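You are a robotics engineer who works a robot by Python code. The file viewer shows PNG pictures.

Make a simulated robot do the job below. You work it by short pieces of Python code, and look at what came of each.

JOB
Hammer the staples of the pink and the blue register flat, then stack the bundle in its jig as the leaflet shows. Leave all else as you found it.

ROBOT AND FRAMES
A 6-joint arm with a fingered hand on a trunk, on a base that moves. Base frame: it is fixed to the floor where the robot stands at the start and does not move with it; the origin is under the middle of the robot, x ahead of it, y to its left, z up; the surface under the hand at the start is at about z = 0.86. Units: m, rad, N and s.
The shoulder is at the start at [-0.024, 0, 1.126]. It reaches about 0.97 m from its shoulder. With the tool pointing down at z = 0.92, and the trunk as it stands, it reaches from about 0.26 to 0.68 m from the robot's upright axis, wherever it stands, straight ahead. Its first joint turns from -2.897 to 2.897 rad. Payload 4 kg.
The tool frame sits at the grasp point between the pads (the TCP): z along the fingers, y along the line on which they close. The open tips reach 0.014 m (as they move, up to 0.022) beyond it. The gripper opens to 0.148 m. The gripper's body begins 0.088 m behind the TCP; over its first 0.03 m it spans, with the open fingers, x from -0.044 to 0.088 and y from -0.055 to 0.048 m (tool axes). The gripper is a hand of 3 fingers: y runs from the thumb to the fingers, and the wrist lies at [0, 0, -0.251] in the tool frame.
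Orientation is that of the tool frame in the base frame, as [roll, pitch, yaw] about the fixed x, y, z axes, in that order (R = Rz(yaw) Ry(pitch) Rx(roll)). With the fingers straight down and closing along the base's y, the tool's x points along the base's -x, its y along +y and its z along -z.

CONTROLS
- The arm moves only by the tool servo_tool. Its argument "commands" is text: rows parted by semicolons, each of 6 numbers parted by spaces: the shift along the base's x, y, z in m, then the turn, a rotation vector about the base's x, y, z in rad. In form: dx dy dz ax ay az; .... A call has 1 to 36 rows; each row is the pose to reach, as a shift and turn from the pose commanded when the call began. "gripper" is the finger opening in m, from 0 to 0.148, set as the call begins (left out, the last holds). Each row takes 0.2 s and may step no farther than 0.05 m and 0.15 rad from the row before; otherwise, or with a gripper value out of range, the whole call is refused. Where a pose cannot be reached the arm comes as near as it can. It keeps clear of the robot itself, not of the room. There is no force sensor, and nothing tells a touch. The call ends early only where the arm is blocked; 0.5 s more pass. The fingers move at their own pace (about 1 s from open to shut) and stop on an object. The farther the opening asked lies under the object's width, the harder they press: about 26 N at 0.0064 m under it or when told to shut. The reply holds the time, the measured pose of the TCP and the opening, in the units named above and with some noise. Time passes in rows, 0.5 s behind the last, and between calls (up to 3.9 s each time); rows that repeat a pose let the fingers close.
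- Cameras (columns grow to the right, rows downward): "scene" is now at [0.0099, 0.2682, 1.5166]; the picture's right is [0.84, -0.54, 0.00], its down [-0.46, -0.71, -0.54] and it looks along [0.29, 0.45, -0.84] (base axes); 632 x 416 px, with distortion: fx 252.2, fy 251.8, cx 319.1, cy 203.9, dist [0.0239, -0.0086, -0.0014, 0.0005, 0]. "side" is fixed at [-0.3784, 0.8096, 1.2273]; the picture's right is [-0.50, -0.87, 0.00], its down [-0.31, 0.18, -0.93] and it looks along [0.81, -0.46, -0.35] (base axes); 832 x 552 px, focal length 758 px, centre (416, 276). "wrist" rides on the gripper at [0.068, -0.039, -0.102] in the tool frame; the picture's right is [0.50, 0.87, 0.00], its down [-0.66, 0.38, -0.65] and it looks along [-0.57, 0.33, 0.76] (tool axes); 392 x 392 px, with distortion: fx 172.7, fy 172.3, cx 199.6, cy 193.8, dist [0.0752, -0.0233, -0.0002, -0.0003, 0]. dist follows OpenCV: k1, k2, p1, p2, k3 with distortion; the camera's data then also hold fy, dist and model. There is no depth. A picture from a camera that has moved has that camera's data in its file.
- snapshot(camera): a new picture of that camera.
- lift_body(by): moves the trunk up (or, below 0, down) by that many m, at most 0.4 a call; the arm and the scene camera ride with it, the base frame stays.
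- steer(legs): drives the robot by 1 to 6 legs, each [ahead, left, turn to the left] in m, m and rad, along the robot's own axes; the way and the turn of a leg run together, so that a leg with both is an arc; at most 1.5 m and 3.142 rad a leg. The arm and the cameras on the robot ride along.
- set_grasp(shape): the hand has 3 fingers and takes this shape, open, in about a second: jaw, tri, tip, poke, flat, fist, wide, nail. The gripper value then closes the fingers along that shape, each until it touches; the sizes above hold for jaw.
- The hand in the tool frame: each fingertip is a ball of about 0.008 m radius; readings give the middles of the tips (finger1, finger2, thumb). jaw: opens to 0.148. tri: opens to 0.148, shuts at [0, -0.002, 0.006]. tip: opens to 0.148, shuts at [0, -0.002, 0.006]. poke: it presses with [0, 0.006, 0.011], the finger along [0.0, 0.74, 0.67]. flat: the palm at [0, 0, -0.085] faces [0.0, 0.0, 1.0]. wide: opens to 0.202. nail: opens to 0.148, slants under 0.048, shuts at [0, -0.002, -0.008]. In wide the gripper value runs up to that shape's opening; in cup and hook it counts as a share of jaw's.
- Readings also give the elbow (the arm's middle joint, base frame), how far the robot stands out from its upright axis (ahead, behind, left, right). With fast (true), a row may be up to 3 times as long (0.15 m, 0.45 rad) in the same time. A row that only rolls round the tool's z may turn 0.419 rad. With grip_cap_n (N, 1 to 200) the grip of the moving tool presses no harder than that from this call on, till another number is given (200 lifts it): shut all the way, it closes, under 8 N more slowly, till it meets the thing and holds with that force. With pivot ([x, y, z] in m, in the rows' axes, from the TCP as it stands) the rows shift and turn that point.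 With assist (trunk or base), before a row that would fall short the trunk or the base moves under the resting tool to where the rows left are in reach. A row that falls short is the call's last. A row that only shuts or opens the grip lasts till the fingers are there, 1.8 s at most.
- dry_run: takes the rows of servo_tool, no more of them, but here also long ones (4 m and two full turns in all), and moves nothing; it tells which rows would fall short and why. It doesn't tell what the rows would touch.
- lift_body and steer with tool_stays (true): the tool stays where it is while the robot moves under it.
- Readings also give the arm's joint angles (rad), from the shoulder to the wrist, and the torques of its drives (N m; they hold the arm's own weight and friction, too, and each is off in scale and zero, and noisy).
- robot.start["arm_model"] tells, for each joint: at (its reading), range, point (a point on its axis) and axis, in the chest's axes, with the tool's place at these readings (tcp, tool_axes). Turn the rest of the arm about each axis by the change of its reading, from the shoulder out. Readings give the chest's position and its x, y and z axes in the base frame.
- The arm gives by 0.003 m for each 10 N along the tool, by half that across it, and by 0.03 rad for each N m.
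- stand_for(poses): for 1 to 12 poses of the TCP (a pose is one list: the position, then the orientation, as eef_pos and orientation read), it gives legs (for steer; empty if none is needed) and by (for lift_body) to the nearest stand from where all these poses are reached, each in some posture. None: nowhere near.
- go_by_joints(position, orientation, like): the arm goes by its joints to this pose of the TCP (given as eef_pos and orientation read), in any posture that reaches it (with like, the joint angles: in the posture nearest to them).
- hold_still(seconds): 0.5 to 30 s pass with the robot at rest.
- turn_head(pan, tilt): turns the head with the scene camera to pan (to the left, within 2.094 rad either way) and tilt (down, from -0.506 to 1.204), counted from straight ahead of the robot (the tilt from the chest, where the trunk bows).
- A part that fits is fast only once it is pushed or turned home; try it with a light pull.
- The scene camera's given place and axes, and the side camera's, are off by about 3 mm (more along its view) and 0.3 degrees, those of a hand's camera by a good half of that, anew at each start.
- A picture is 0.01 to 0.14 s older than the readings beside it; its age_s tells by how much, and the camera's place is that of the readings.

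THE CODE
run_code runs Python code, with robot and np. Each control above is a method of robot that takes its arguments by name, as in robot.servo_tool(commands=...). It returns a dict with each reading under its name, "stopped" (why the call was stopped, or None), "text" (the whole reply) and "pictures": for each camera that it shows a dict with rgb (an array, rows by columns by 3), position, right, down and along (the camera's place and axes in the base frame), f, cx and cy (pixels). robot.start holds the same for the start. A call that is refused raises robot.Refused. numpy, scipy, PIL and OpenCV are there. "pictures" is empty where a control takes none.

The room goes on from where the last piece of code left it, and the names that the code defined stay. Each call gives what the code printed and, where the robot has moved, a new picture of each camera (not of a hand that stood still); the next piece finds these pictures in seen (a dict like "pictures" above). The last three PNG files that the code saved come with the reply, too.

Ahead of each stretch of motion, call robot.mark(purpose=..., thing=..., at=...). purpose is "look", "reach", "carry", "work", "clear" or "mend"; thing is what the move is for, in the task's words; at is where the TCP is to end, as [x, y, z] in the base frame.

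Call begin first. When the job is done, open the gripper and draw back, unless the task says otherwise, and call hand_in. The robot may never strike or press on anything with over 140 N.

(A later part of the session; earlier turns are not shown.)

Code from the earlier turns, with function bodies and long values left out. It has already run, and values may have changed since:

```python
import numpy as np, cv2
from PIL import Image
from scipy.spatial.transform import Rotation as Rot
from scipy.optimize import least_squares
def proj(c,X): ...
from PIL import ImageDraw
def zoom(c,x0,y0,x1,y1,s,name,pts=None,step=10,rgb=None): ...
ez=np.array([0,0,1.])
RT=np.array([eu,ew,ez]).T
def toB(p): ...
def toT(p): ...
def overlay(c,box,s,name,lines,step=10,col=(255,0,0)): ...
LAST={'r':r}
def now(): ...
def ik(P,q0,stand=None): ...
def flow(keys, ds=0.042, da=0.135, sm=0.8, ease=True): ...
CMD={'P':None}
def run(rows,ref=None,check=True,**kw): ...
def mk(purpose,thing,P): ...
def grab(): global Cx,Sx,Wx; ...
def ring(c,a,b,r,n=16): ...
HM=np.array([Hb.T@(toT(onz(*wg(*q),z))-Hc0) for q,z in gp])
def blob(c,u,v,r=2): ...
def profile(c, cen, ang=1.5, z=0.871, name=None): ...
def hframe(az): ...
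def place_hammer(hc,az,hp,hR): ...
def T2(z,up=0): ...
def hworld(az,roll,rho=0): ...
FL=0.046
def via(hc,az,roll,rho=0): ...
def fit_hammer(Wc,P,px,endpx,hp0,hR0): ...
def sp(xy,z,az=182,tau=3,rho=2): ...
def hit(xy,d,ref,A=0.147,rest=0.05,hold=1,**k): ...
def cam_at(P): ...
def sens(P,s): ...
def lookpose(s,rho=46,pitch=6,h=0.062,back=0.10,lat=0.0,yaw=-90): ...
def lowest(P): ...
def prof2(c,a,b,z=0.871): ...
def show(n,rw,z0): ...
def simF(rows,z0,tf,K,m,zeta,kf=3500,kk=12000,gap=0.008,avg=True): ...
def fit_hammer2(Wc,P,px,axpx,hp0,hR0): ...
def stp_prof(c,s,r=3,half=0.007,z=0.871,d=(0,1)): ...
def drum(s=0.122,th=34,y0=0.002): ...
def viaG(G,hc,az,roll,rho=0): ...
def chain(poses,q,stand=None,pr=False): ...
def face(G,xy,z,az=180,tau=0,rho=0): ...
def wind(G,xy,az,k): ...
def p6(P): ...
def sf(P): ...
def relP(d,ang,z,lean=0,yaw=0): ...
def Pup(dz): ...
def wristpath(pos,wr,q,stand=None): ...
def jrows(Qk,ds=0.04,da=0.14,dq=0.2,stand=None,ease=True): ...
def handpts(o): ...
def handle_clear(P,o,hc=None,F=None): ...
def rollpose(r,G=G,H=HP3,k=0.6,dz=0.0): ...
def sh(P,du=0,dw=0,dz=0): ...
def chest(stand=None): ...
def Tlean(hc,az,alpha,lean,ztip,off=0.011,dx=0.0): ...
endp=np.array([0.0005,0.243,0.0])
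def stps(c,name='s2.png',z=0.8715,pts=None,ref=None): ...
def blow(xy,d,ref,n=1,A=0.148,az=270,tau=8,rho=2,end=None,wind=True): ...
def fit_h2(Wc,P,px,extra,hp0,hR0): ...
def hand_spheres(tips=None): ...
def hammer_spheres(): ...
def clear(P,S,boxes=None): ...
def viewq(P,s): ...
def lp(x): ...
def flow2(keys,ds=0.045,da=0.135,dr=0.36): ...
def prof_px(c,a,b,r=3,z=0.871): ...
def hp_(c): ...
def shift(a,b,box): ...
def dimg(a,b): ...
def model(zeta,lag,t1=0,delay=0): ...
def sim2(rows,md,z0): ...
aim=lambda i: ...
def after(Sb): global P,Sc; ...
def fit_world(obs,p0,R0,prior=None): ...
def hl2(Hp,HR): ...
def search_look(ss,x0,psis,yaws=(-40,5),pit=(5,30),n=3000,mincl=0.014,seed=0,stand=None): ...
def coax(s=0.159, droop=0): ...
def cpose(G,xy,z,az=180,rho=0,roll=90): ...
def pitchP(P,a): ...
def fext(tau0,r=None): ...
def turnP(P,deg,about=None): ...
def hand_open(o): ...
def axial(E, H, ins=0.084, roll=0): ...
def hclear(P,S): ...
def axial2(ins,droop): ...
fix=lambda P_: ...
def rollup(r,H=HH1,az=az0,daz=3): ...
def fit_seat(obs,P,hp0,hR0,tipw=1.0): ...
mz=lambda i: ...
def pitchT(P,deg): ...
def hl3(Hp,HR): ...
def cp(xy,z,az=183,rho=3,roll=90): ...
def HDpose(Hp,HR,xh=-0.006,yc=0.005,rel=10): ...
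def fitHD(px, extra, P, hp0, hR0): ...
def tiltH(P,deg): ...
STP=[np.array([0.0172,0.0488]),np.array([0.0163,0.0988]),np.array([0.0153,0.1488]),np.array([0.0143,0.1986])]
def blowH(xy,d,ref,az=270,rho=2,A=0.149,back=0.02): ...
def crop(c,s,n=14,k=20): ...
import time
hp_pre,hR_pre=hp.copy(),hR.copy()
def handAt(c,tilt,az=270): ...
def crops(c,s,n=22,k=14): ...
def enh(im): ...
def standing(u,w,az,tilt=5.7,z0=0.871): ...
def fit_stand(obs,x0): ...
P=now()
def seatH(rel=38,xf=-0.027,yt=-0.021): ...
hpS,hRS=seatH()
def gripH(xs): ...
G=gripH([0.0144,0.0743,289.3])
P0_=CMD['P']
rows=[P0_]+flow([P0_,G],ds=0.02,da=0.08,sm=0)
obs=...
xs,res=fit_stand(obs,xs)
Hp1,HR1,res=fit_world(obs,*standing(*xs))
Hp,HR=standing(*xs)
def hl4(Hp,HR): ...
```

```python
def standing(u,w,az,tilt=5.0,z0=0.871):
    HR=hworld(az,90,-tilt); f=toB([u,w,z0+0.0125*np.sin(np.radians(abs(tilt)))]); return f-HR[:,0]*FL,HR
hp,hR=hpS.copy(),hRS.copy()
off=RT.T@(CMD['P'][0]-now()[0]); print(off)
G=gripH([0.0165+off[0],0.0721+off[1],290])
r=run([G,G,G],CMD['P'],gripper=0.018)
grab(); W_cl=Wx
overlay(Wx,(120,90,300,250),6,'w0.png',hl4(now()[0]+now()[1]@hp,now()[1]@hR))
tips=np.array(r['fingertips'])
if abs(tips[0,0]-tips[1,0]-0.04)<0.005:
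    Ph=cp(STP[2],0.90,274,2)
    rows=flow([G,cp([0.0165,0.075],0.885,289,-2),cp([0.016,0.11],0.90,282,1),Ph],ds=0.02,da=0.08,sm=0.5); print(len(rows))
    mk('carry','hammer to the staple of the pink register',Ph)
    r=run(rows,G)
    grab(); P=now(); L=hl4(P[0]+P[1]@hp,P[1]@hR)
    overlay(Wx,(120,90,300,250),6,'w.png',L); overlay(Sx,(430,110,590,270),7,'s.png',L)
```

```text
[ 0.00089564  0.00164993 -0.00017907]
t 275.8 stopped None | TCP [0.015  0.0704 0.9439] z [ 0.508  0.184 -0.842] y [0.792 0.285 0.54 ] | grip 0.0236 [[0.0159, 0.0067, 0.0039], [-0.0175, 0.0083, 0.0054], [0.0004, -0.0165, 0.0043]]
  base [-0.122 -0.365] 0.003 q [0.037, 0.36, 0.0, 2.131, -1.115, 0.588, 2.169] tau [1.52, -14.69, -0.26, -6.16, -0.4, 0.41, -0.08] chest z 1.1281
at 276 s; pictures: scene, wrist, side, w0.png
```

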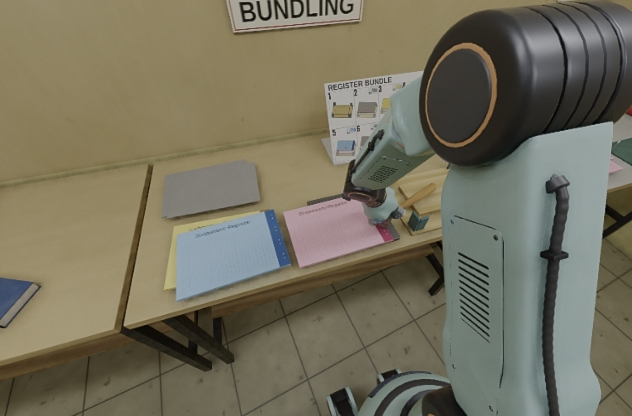

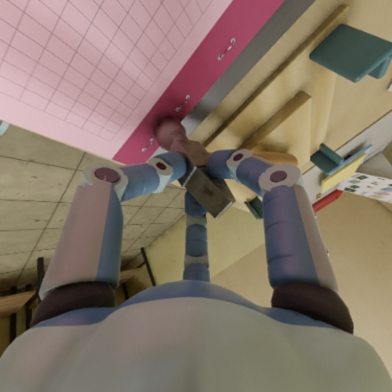

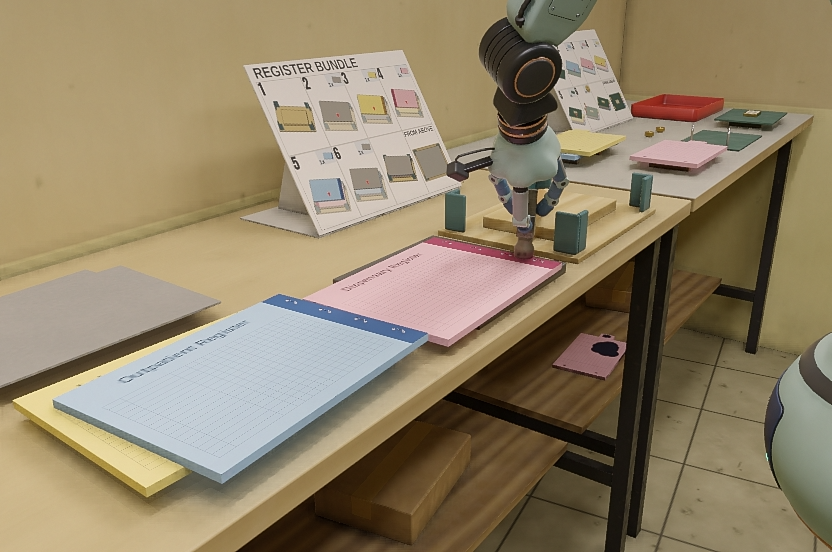

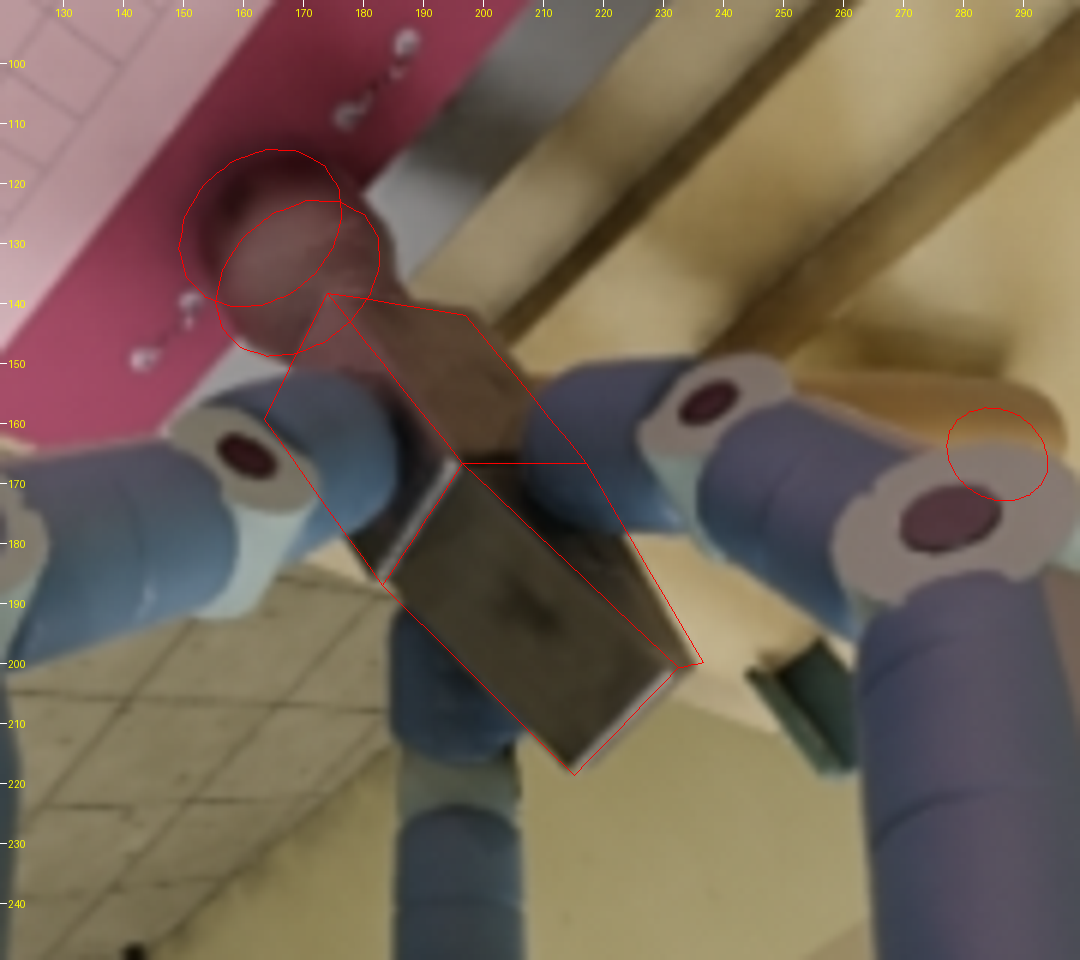

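```python
Ph=cp(STP[2],0.90,274,2)
rows=flow([G,cp([0.0165,0.075],0.885,289,-2),cp([0.016,0.11],0.90,282,1),Ph],ds=0.02,da=0.08,sm=0.5); print(len(rows))
rows1=rows[:2]
mk('carry','hammer to the staple of the pink register',Ph)
r=run(rows,G)
grab(); P=now(); L=hl4(P[0]+P[1]@hp,P[1]@hR)
overlay(Wx,(120,90,320,250),6,'w.png',L); overlay(Sx,(430,110,590,270),7,'s.png',L)
```

```text
6
t 277.5 stopped None | TCP [0.0053 0.1463 0.9704] z [ 0.636  0.043 -0.771] y [0.769 0.053 0.637] | grip 0.0224 [[0.0159, 0.0067, 0.0039], [-0.0163, 0.0072, 0.0048], [-0.0002, -0.0097, 0.0016]]
  base [-0.122 -0.365] 0.003 q [-0.054, 0.541, 0.0, 1.723, -0.895, 0.963, 2.175] tau [0.11, -20.48, -0.03, -7.23, -1.16, 0.77, 0.02] chest z 1.1281
at 277 s; pictures: scene, wrist, side, w.png, s.png
```

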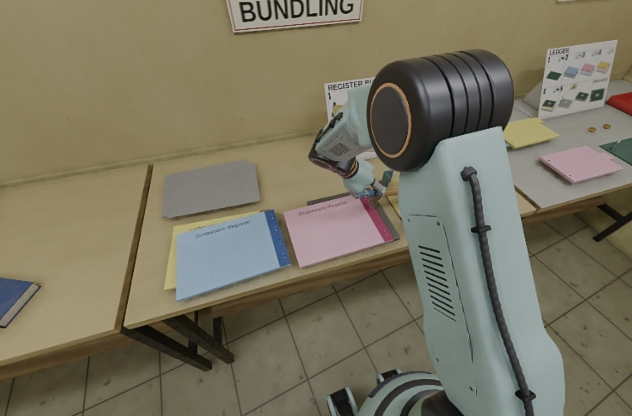

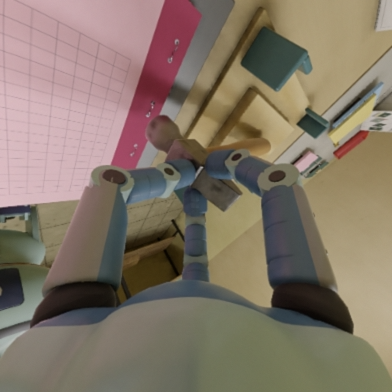

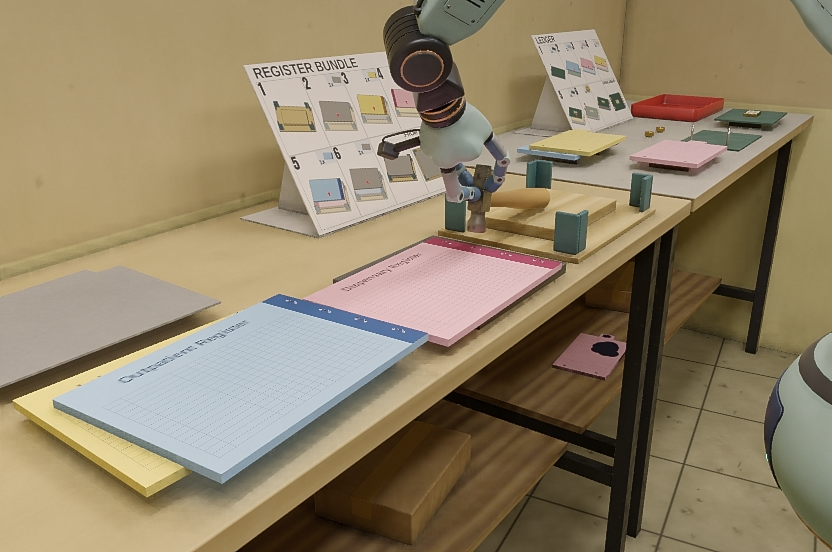

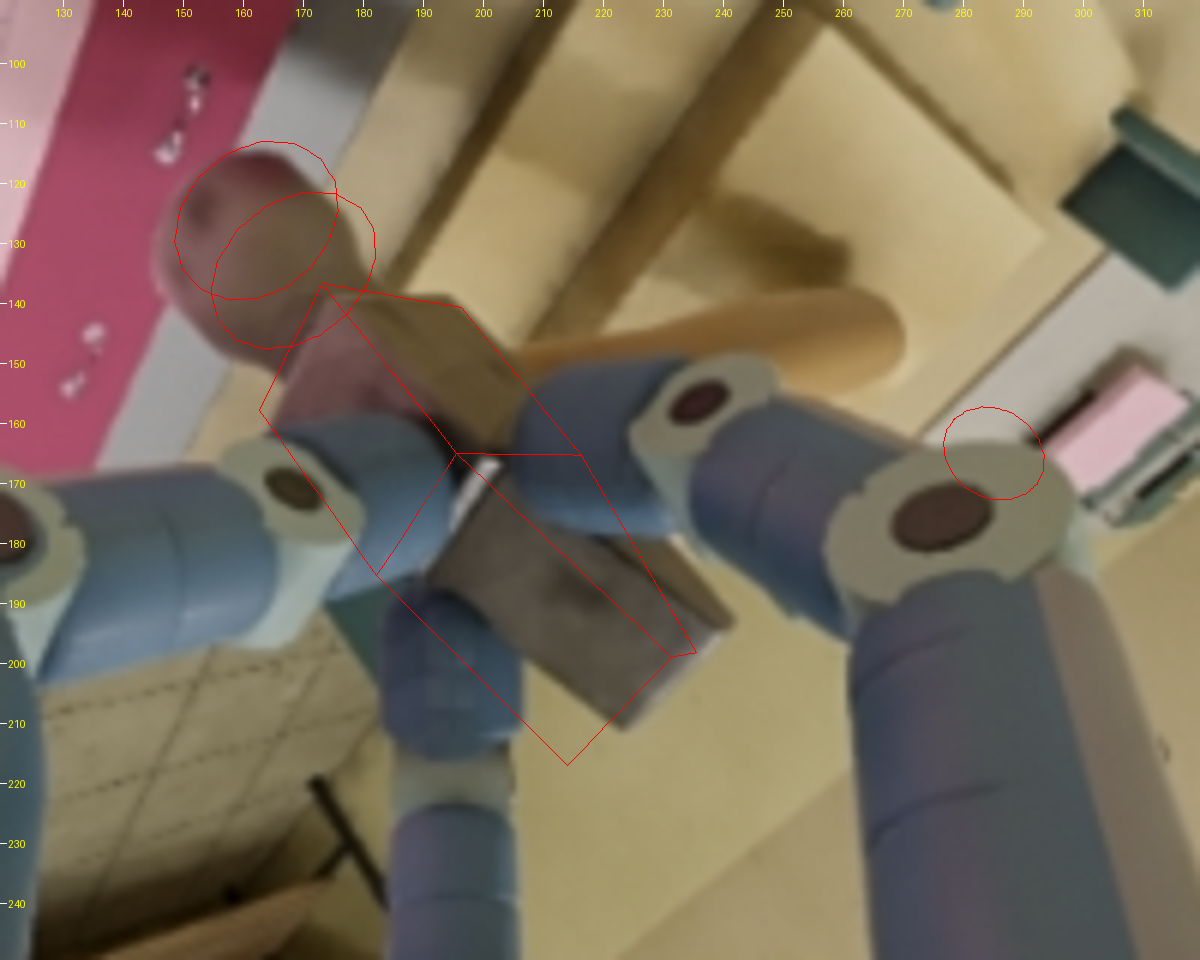

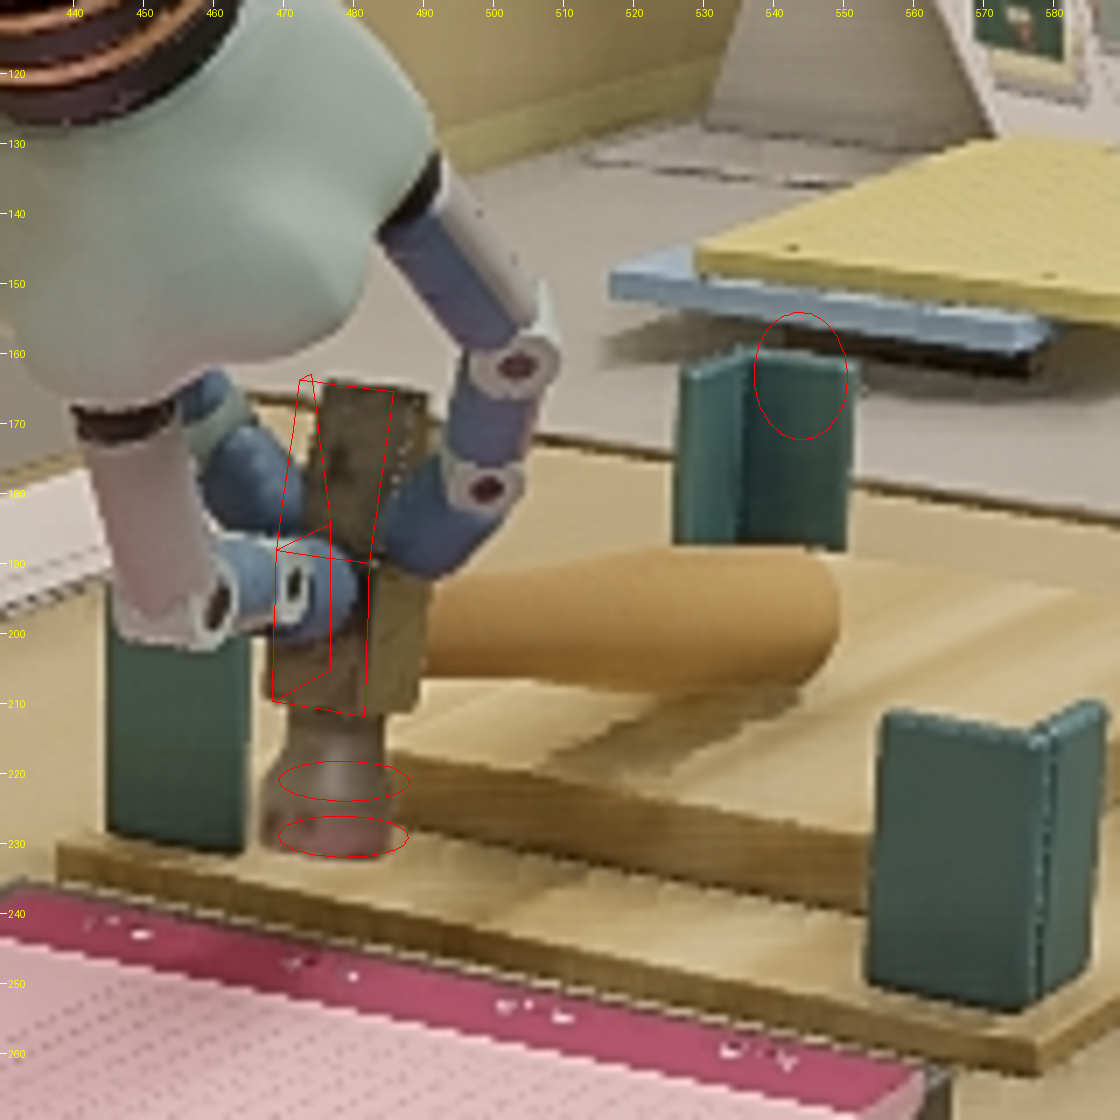

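```python
obs=[(Wx,HM[4],(223,211),1),(Wx,HM[6],(238,194.5),1),(Wx,mz(5),(242,193),1),(Wx,HM[0],(190.5,186),.7),(Wx,HM[7],(202,165.5),1),(Wx,mz(3),(177,140),.7),(Wx,mz(2),(194.5,138.5),1),(Wx,endp,(263,146),.7),
 (Sx,HM[4],(489,166),1),(Sx,HM[6],(476.5,164),1),(Sx,HM[0],(483,190),1),(Sx,HM[3],(481,211.5),1),(Sx,mz(3),(467.3,209),1),(Sx,HM[2],(489,211),1),(Sx,(FL,0,0),(476,229.5),.7),(Sx,endp,(542,197.5),.7)]
p2,R2,res=fit_seat(obs,P,hp,hR,0); print(p2.round(4),R2.round(3),res)
Hp=P[0]+P[1]@p2; HR=P[1]@R2
print(toT(Hp).round(4),(RT.T@HR).round(3),'face',toT(Hp+HR[:,0]*FL).round(4),'end',toT(Hp+HR@endp).round(4))
print((R2.T@(np.array(LAST['r']['fingertips'])-p2).T).T.round(4))
overlay(Wx,(120,90,320,250),6,'w.png',hl4(Hp,HR))
```

```text
[ 0.0007 -0.0079  0.0256] [[ 0.017 -0.005 -1.   ]
 [-0.779  0.627 -0.016]
 [ 0.627  0.779  0.007]] [ 0.1  0.9  1.9 -0.   0.8  0.4 -1.  -0.3 -0.4 -0.4 -1.8 -1.7 -0.8 -1.2
  0.5 -0.3  1.5 -0.3  0.8  0.2  1.4 -0.9  0.1 -0.2  0.6 -0.  -0.  -0.2
 -0.4  1.1  0.9 -0.6 -0.   0.  -0. ]
[0.0154 0.1477 0.9456] [[-0.202  0.978  0.06 ]
 [ 0.003  0.062 -0.998]
 [-0.979 -0.201 -0.015]] face [0.0061 0.1479 0.9006] end [0.2528 0.1629 0.8963]
[[-0.0247 -0.0078 -0.0155]
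 [-0.0251 -0.0066  0.0167]
 [-0.0137 -0.0198  0.0008]]
at 277 s; pictures: w.png
```

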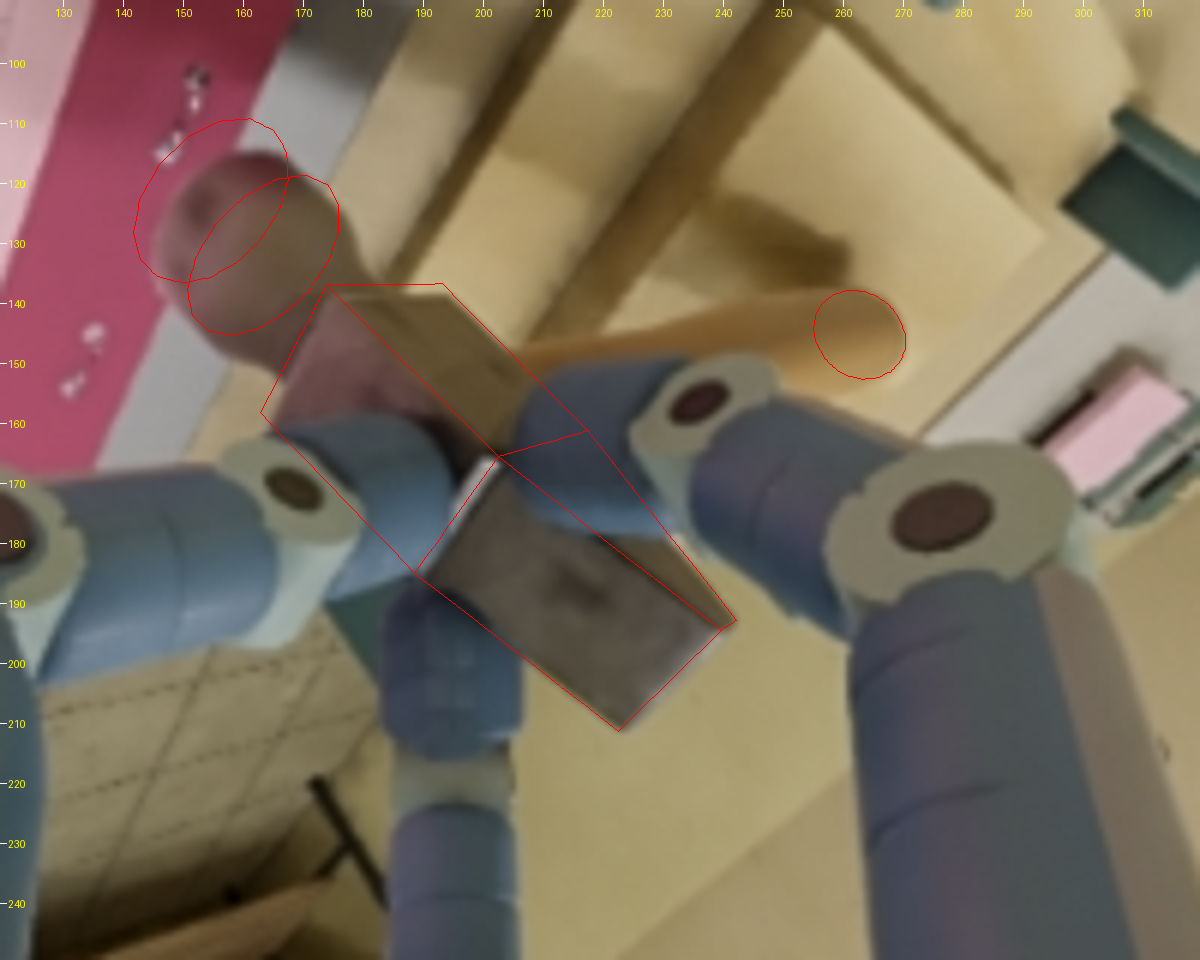

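```python
hp,hR=p2,R2
Pd=cp(STP[2]+np.array([0.0,0.0]),0.8725,273.5,-5); Pd=sh(Pd,off[0],off[1])
rows=flow([CMD['P'],Pd],ds=0.014,da=0.06,sm=0); print(len(rows))
mk('mend','hammer',Pd)
r=run(rows,CMD['P'])
def seatH(rel=37,xf=-0.023,yt=-0.023):
    a=np.radians(rel); x=np.array([0,-np.sin(a),np.cos(a)]); y=np.array([0,np.cos(a),np.sin(a)]); R=np.array([x,y,np.cross(x,y)]).T
    f=np.array([0,0.0075,0.0045]); t=np.array([0,yt,0.0045])
    return x*(f@x-xf)+y*(t@y+0.0195),R
hpS,hRS=seatH(); print(hpS.round(4),[(hRS.T@(np.array(t)-hpS)).round(4) for t in ([0.017,0.0075,0.0045],[0,-0.023,0.0045])])
xs=np.array([STP[2][0],STP[2][1],273.5])
G=sh(gripH(xs),off[0],off[1])
grab(); zoom(Sx,430,150,590,270,7,'s0.png')
r=run([Pd]+flow([Pd,G],ds=0.02,da=0.13,sm=0,ease=False),Pd,gripper=0.055)
grab(); Hp,HR=standing(*xs)
overlay(Wx,(120,90,320,250),6,'w.png',hl4(Hp,HR)); overlay(Sx,(430,150,590,270),7,'s.png',hl4(Hp,HR))
```

```text
3
t 278.6 stopped None | TCP [0.0068 0.1479 0.9429] z [ 0.722  0.036 -0.691] y [0.689 0.057 0.723] | grip 0.0216 [[0.0159, 0.0067, 0.0039], [-0.0156, 0.0081, 0.0042], [0.0006, -0.0124, 0.0029]]
  base [-0.122 -0.365] 0.003 q [-0.091, 0.639, 0.0, 1.709, -1.026, 1.026, 2.32] tau [0.06, -21.34, -0.41, -6.28, -1.05, 0.97, 0.07] chest z 1.1281
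[ 0.     -0.0102  0.0199] [array([-0.023 ,  0.0049, -0.017 ]), array([-0.0046, -0.0195,  0.    ])]
t 280.4 stopped None | TCP [0.0191 0.1496 0.9406] z [ 0.527  0.03  -0.849] y [0.848 0.051 0.528] | grip 0.0551 [[0.0299, 0.0174, 0.0058], [-0.0312, 0.0178, 0.0061], [-0.0002, -0.0354, 0.0059]]
  base [-0.122 -0.365] 0.003 q [0.024, 0.571, 0.0, 1.703, -0.768, 0.852, 2.044] tau [-0.09, -18.54, -0.38, -6.49, -0.47, 0.1, -0.02] chest z 1.1281
at 280 s; pictures: scene, wrist, side, s0.png, w.png, s.png
```

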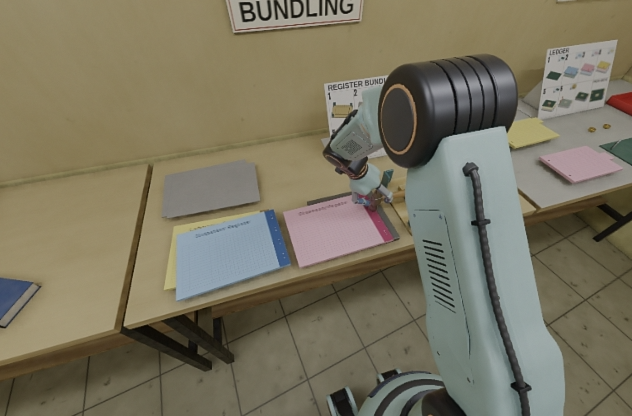

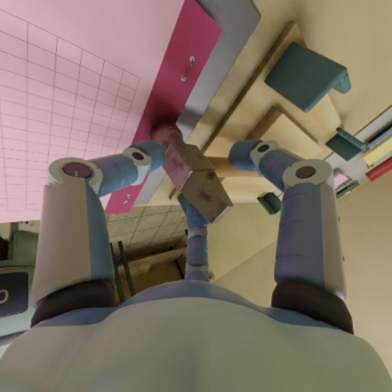

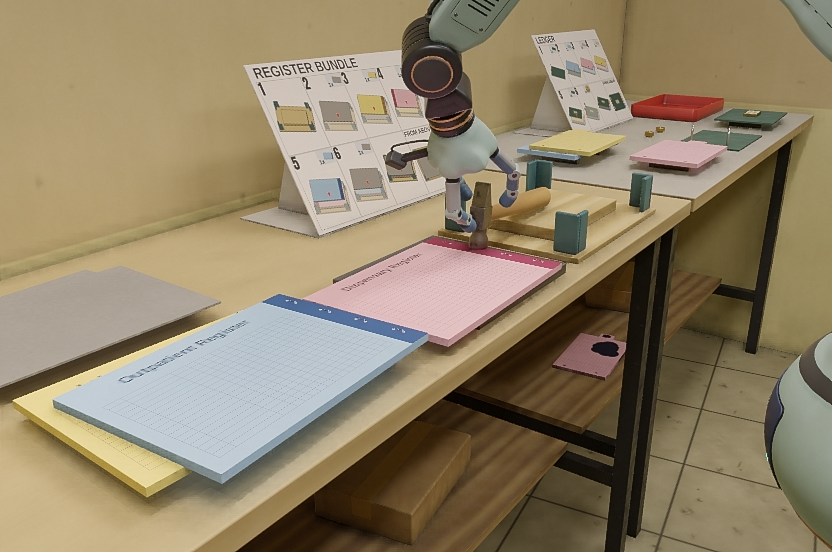

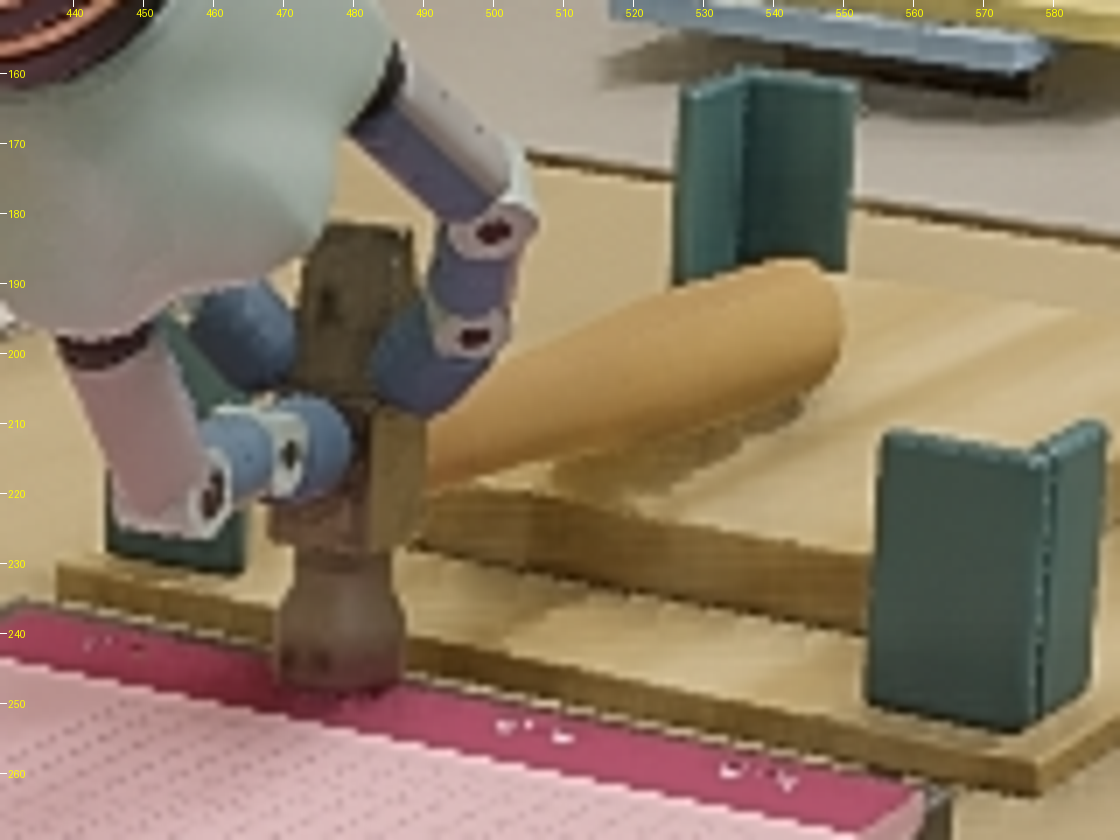

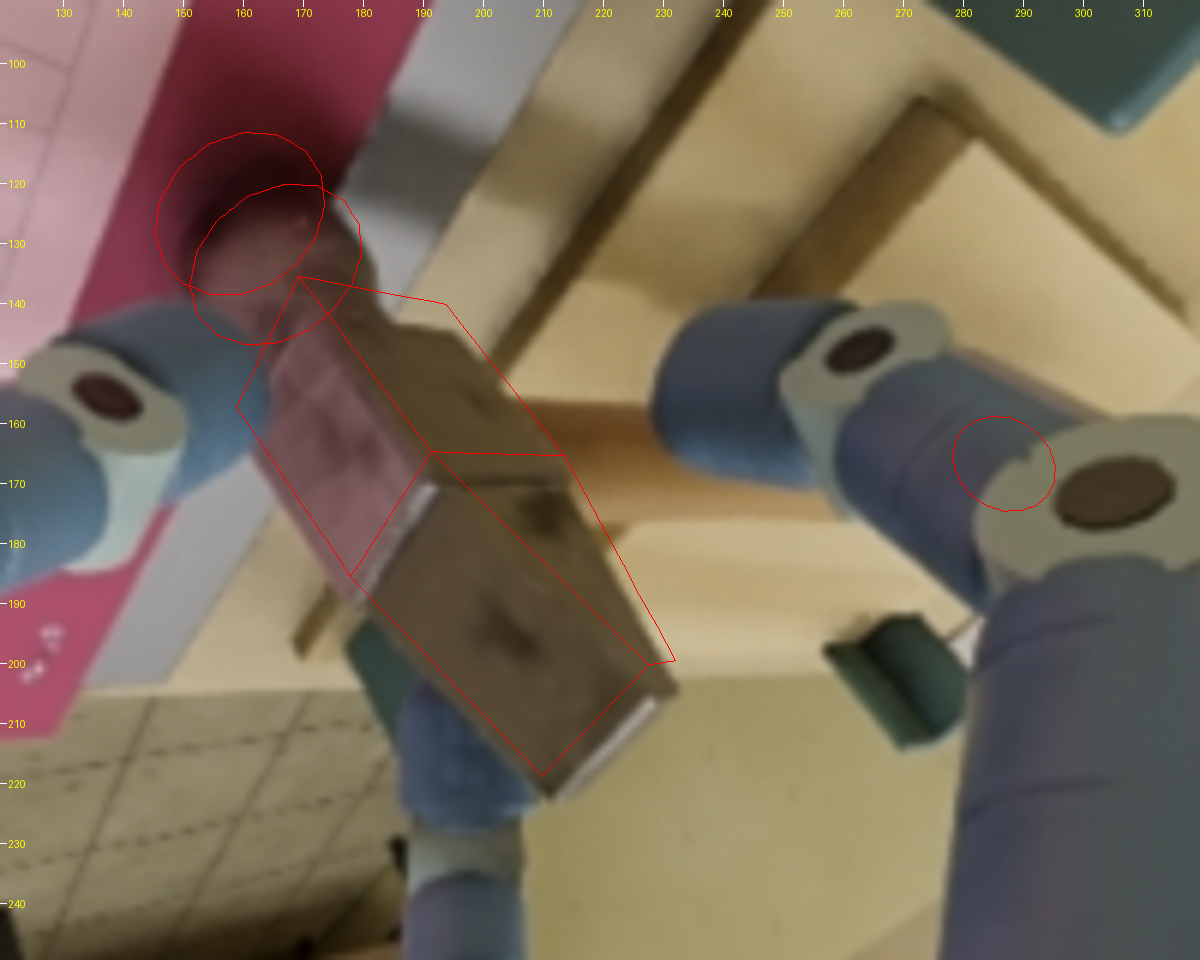

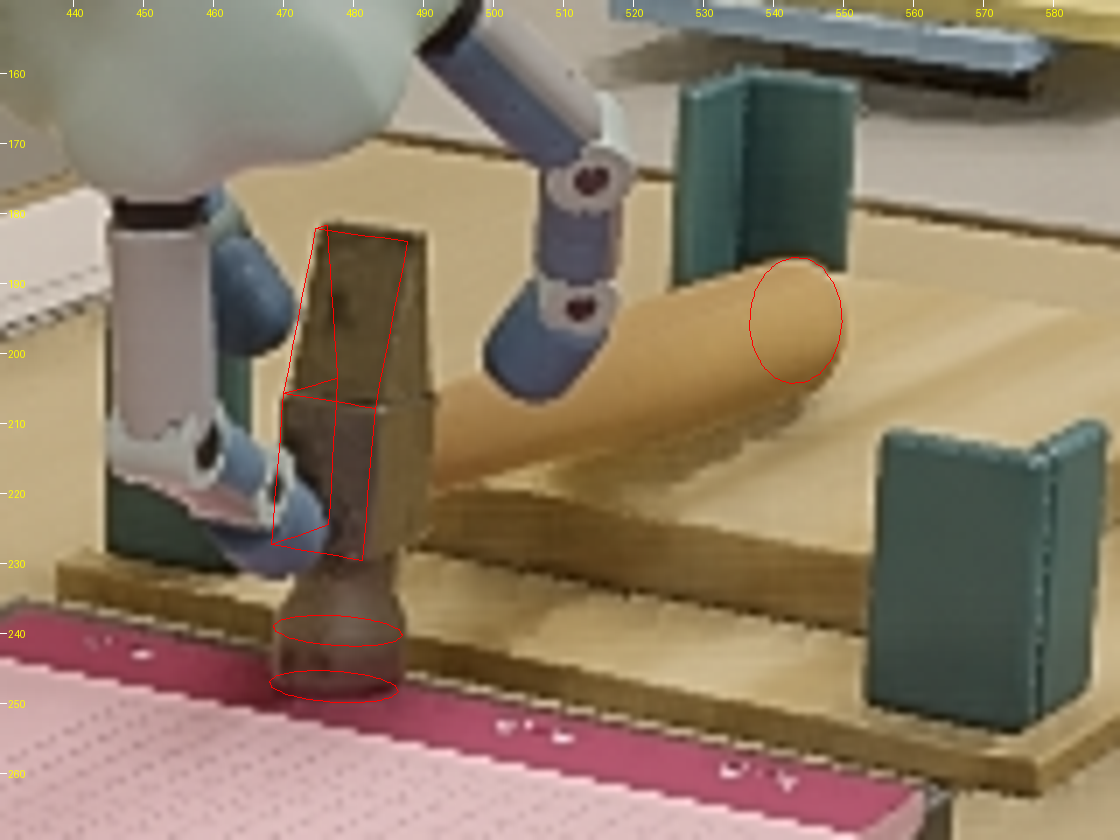

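```python
from scipy.ndimage import map_coordinates,gaussian_filter
from scipy.optimize import minimize
V=np.array([HM[i] for i in range(6)]+[mz(i) for i in range(6)])
def seg(a,b,n,t0=0.12,t1=0.88):
    t=np.linspace(t0,t1,n)[:,None]; return V[a]*(1-t)+V[b]*t,np.tile((V[b]-V[a])/np.linalg.norm(V[b]-V[a]),(n,1))
EW=[seg(3,0,8,0.3),seg(0,4,10),seg(4,10,8),seg(11,7,10),seg(7,8,10),seg(8,9,4,0.1,0.45)]
ES=[seg(9,6,6),seg(6,10,6),seg(10,4,5),seg(5,1,6),seg(1,2,5)]
def grads(c,s):
    a=c['rgb'].astype(float); a=np.log(a+15)
    return [gaussian_filter(a,(s,s,0),order=(0,1,0)),gaussian_filter(a,(s,s,0),order=(1,0,0))]
def occl(c,X,S):
    o=c['position']; D=X-o; L=np.linalg.norm(D,axis=1); D=D/L[:,None]
    t=np.clip((S[:,:3]-o)@D.T,0,L[None]-0.004); d=np.linalg.norm(o+t[...,None]*D[None]-S[:,None,:3],axis=2)
    return (d<S[:,3:4]).any(0)
def world_hand():
    P=now(); S=hand_open(max(0.018,2*np.linalg.norm(LAST['r']['fingertips'][0][:2])-0.016))[:18]
    S2=np.concatenate([np.linspace(S[6*k+i],S[6*k+i+1],3) for k in range(3) for i in range(5)])
    S2=np.r_[S2,[[0,0,-0.125,0.05]]]
    return np.c_[P[0]+S2[:,:3]@P[1].T,S2[:,3]]
def handle_pts(c,Hp,HR):
    X=[];T=[]
    for y in np.linspace(0.15,0.225,6):
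        v=HR.T@(Hp+HR[:,1]*y-c['position']); n=np.array([v[2],0,-v[0]]); n/=np.linalg.norm(n)
        a,b=0.0162,0.0125; s=np.array([a*a*n[0],0,b*b*n[2]])/np.hypot(a*n[0],b*n[2])
        X+=[[0,y,0]+s,[0,y,0]-s]; T+=[[0,1,0]]*2
    return np.array(X),np.array(T,float)
def escore(c,G,X,T,Hp,HR):
    A=Hp+X@HR.T; uv=proj(c,A); d=proj(c,A+0.001*T@HR.T)-uv; d/=np.linalg.norm(d,axis=1)[:,None]
    co=[uv[:,1]-.5,uv[:,0]-.5]
    g=np.array([map_coordinates(G[0][...,k],co,order=1)*d[:,1]-map_coordinates(G[1][...,k],co,order=1)*d[:,0] for k in range(3)])
    return np.sqrt((g**2).mean(0))
def auto_stand(x0,show='w.png',rng_=0.012,free=True):
    SH=world_hand(); Hp,HR=standing(*x0); sets=[]
    for c,E,hd in ((Wx,EW,False),(Sx,ES,True),(Cx,[],True)):
        E=E+([handle_pts(c,Hp,HR)] if hd else []); X=np.concatenate([e[0] for e in E]); T=np.concatenate([e[1] for e in E])
        k=~occl(c,Hp+X@HR.T,SH); sets.append((c,X[k],T[k]))
    sets=sets[:2]
    def pose(x):
        Hp,HR=standing(x0[0]+x[0]*1e-3,x0[1]+x[1]*1e-3,x0[2]+x[2]*0.3)
        if len(x)>3:
            f=Hp+FL*HR[:,0]; HR=Rot.from_rotvec(HR[:,1]*np.radians(x[4])).as_matrix()@HR; Hp=f-FL*HR[:,0]+ez*x[3]*1e-3
        return Hp,HR
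    def mkf(s):
        Gs=[grads(c,s) for c,_,_ in sets]
        return lambda x:-sum(np.tanh(escore(c,G,X,T,*pose(x))*s/0.12).sum() for (c,X,T),G in zip(sets,Gs))+(0.15*(x[3]-1)**2+0.1*x[4]**2 if len(x)>3 else 0)
    f=mkf(1.8); g=np.arange(-rng_*1e3,rng_*1e3+.1,1.5)
    best=min((f([a,b,0,1,0]),a,b) for a in g for b in g)
    az=min((f([best[1],best[2],z,1,0]),z) for z in np.arange(-30,30,1.5))[1]
    x=np.array([best[1],best[2],az,1,0.])
    x=minimize(f,x,method='Powell',options=dict(xtol=.05,ftol=1e-4,direc=np.eye(5)*0.5)).x if False else minimize(f,x,method='Nelder-Mead',options=dict(initial_simplex=np.r_[[x],x+np.eye(5)],xatol=.05,fatol=.01)).x
    f=mkf(0.9); o=minimize(f,x,method='Nelder-Mead',options=dict(initial_simplex=np.r_[[x],x+np.eye(5)*.5],xatol=.02,fatol=.005)); x=o.x
    Hp,HR=pose(x); n=sum(len(s[1]) for s in sets)
    out=np.array([x0[0]+x[0]*1e-3,x0[1]+x[1]*1e-3,x0[2]+x[2]*0.3])
    print('stand',out.round(4),'dz %.2f roll %.1f score %.2f n %d'%(x[3],x[4],-o.fun/n,n))
    if show:
        overlay(Wx,(120,90,320,250),3,'_a.png',hl4(Hp,HR),step=20); u,v=proj(Sx,Hp)[0]; u=int(u);v=int(v)
        overlay(Sx,(u-40,v-60,u+80,v+60),4,'_b.png',hl4(Hp,HR),step=20)
        Image.fromarray(np.concatenate([np.array(Image.open('_a.png')),np.array(Image.open('_b.png'))],1)).save(show)
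        import os; os.remove('_a.png'); os.remove('_b.png')
    return out,Hp,HR,-o.fun/n
t=time.time(); xs,Hp,HR,sc=auto_stand(xs); print(time.time()-t)
_=auto_stand(xs+[0.006,-0.005,4],show=None)
P=now(); print((P[1].T@(Hp-P[0])).round(4),hpS.round(4),(P[1].T@HR).round(3))
```

```text
stand [1.53000e-02 1.45900e-01 2.79686e+02] dz 2.54 roll -0.3 score 0.71 n 85
1.844966173171997
stand [1.510000e-02 1.463000e-01 2.779424e+02] dz 2.65 roll -0.2 score 0.73 n 83
[-0.0028 -0.0108  0.017 ] [ 0.     -0.0102  0.0199] [[-0.012  0.109 -0.994]
 [-0.599  0.795  0.095]
 [ 0.8    0.597  0.056]]
at 280 s; pictures: w.png
```

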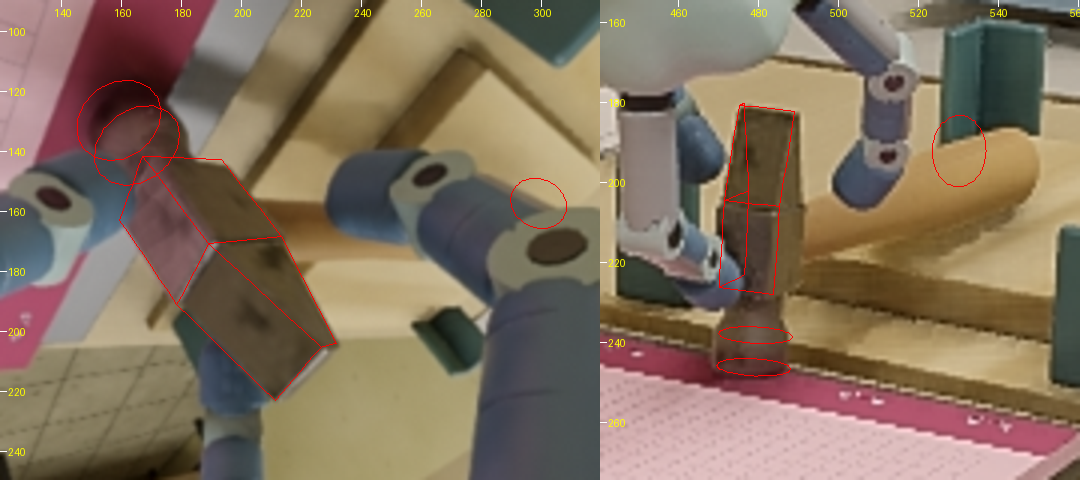

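```python
def auto_az(xs,span=14):
    out=[]
    Ms=[]
    for c in (Sx,Cx,Wx):
        a=gaussian_filter(c['rgb'].astype(float),(.7,.7,0)); m=(a[...,0]-a[...,1])/a.sum(2); Ms.append(((m>0.085)&(m<0.2)&(a[...,1]>1.35*a[...,2])).astype(float))
    for az in xs[2]+np.arange(-span,span+.1,0.5):
        Hp,HR=standing(xs[0],xs[1],az); s=0
        for c,M in zip((Sx,Cx,Wx),Ms):
            Y=np.linspace(0.13,0.24,14); pts=np.array([[0.011*np.cos(t),y,0.009*np.sin(t)] for y in Y for t in np.arange(6)*1.047])
            uv=proj(c,Hp+pts@HR.T); s+=(map_coordinates(M,[uv[:,1]-.5,uv[:,0]-.5],order=1)*(pts[:,1]/0.2)**2).mean()
        out.append((s,az))
    o=np.array(out); k=o[:,0]>o[:,0].max()*0.97; return o[k,1].mean(),o[:,0].max()
print(auto_az([0.0153,0.146,276]))
def auto_stand(x0,show='w.png',rng_=0.012):
    x0=np.array(x0,float); az,sa=auto_az(x0)
    if sa>0.5: x0[2]=az
    SH=world_hand(); Hp,HR=standing(*x0); sets=[]
    for c,E in ((Wx,EW),(Sx,ES)):
        X=np.concatenate([e[0] for e in E]); T=np.concatenate([e[1] for e in E])
        k=~occl(c,Hp+X@HR.T,SH)
        if k.any(): sets.append((c,X[k],T[k]))
    def pose(x):
        Hp,HR=standing(x0[0]+x[0]*1e-3,x0[1]+x[1]*1e-3,x0[2])
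        f=Hp+FL*HR[:,0]; HR=Rot.from_rotvec(HR[:,1]*np.radians(x[3])).as_matrix()@HR; return f-FL*HR[:,0]+ez*x[2]*1e-3,HR
    def mkf(s):
        Gs=[grads(c,s) for c,_,_ in sets]
        return lambda x:-sum(np.tanh(escore(c,G,X,T,*pose(x))*s/0.12).sum() for (c,X,T),G in zip(sets,Gs))+0.15*(x[2]-1.5)**2+0.1*x[3]**2
    f=mkf(1.8); g=np.arange(-rng_*1e3,rng_*1e3+.1,1.5)
    best=min((f([a,b,1.5,0]),a,b) for a in g for b in g); x=np.array([best[1],best[2],1.5,0.])
    x=minimize(f,x,method='Nelder-Mead',options=dict(initial_simplex=np.r_[[x],x+np.eye(4)],xatol=.05,fatol=.01)).x
    f=mkf(0.9); o=minimize(f,x,method='Nelder-Mead',options=dict(initial_simplex=np.r_[[x],x+np.eye(4)*.5],xatol=.02,fatol=.005)); x=o.x
    Hp,HR=pose(x); n=sum(len(s[1]) for s in sets)
    out=np.array([x0[0]+x[0]*1e-3,x0[1]+x[1]*1e-3,x0[2]])
    print('stand u %.4f w %.4f az %.1f'%tuple(out),'(%.2f) dz %.2f roll %.1f score %.2f n %d'%(sa,x[2],x[3],-o.fun/n,n))
    if show: pic(Hp,HR,show)
    return out,Hp,HR,-o.fun/n
def ovl(c,box,s,lines):
    x0,y0,x1,y1=box; im=Image.fromarray(c['rgb'][y0:y1,x0:x1]).resize(((x1-x0)*s,(y1-y0)*s),Image.BICUBIC); d=ImageDraw.Draw(im)
    for L in lines:
        uv=proj(c,toB(np.array(L,float))); d.line([((a-x0)*s,(b-y0)*s) for a,b in uv],fill=(255,0,0))
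    return np.array(im)
def pic(Hp,HR,name='w.png'):
    u,v=proj(Sx,Hp)[0].astype(int); L=hl4(Hp,HR); v=max(v,60)
    Image.fromarray(np.concatenate([ovl(Wx,(120,90,320,250),3,L),ovl(Sx,(u-40,v-60,u+80,v+60),4,L)],1)).save(name)
xs,Hp,HR,sc=auto_stand([0.016,0.148,276])
print((P[1].T@(Hp-P[0])).round(4),hpS.round(4),(P[1].T@HR).round(3))
```

```text
(np.float64(273.0), np.float64(0.44545720788500426))
stand u 0.0150 w 0.1466 az 276.0 (0.44) dz 2.73 roll -0.2 score 0.77 n 74
[-0.0024 -0.0108  0.0168] [ 0.     -0.0102  0.0199] [[-0.005  0.045 -0.999]
 [-0.6    0.799  0.04 ]
 [ 0.8    0.6    0.023]]
at 280 s; pictures: w.png
```

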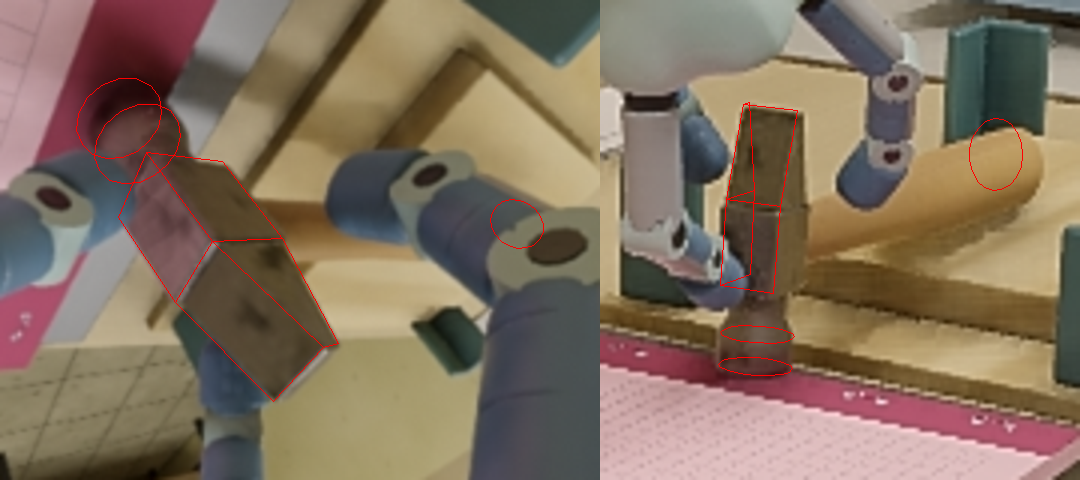

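```python
import inspect
src=inspect.getsource(auto_stand).replace('sa>0.5','sa>0.25'); exec(src)
xs,Hp,HR,sc=auto_stand(xs,show=None)
C=CMD['P']; hp=C[1].T@(Hp-C[0]); hR=C[1].T@HR   # seat relative to the commanded pose
z0=toT(Hp+FL*HR[:,0])[2]; print(z0,hp.round(4))
ZF=0.8745; D=0.052; A=0.149
aim=STP[2]+np.array([0.0,0.0])
top=cp(aim,ZF+A-D,273,0)
rows=[C,C]+flow([C,cp(xs[:2],z0+0.02,273,-2),top],ds=0.03,da=0.1,sm=0.5); print(len(rows))
mk('work','hammer the staples of the pink register',cp(aim,ZF,273,0))
r=run(rows,C,gripper=0.018)
grab(); C=CMD['P']; pic(C[0]+C[1]@hp,C[1]@hR)
```

```text
stand u 0.0150 w 0.1468 az 273.0 (0.45) dz 2.56 roll -0.3 score 0.77 n 73
0.8746482196244351 [-0.0033 -0.0101  0.017 ]
7
t 282.7 stopped None | TCP [0.0134 0.1504 1.038 ] z [ 0.595  0.041 -0.803] y [0.801 0.048 0.596] | grip 0.0208 [[0.0154, -0.0001, 0.0034], [-0.0149, 0.0007, 0.0023], [0.0, -0.0053, -0.0024]]
  base [-0.122 -0.365] 0.003 q [-0.019, 0.429, 0.0, 1.667, -0.771, 1.033, 1.983] tau [0.27, -18.81, -0.16, -8.36, -1.01, 0.45, 0.06] chest z 1.1281
at 283 s; pictures: scene, wrist, side, w.png
```

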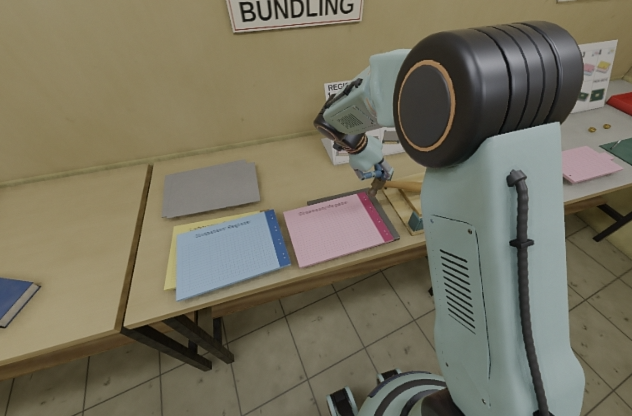

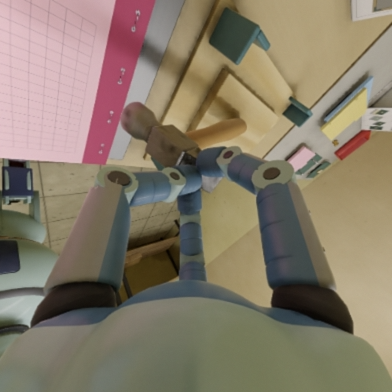

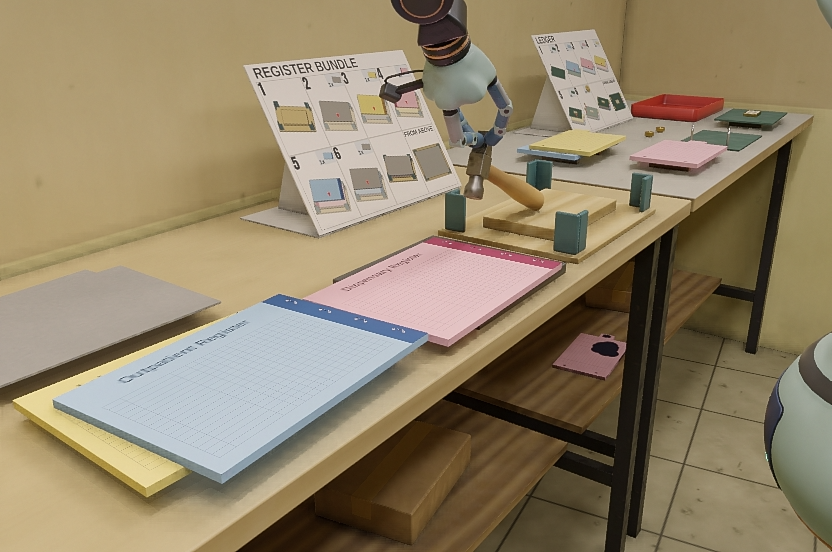

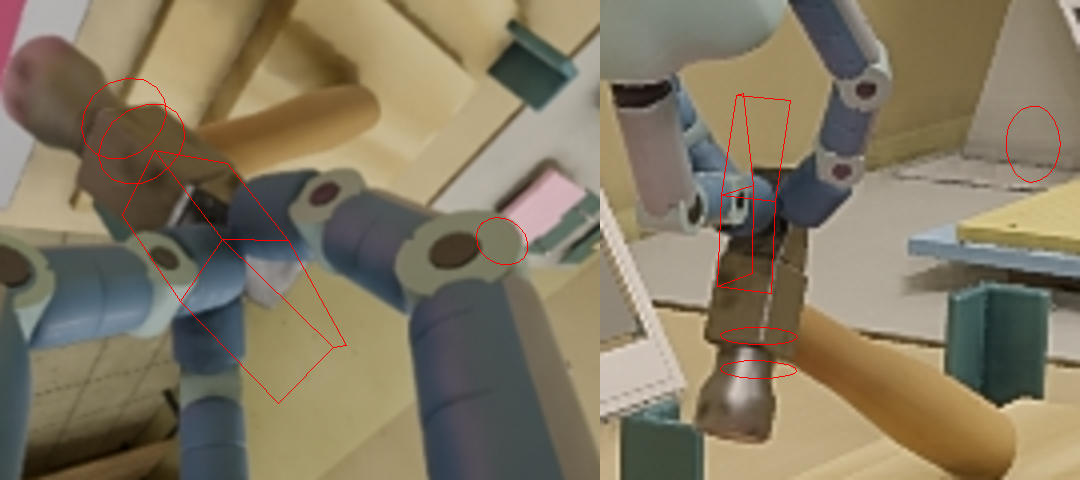

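```python
grab(); zoom(Wx,110,90,270,210,7,'w.png'); zoom(Sx,450,110,560,220,10,'s.png')
```

```text
at 283 s; pictures: w.png, s.png
```

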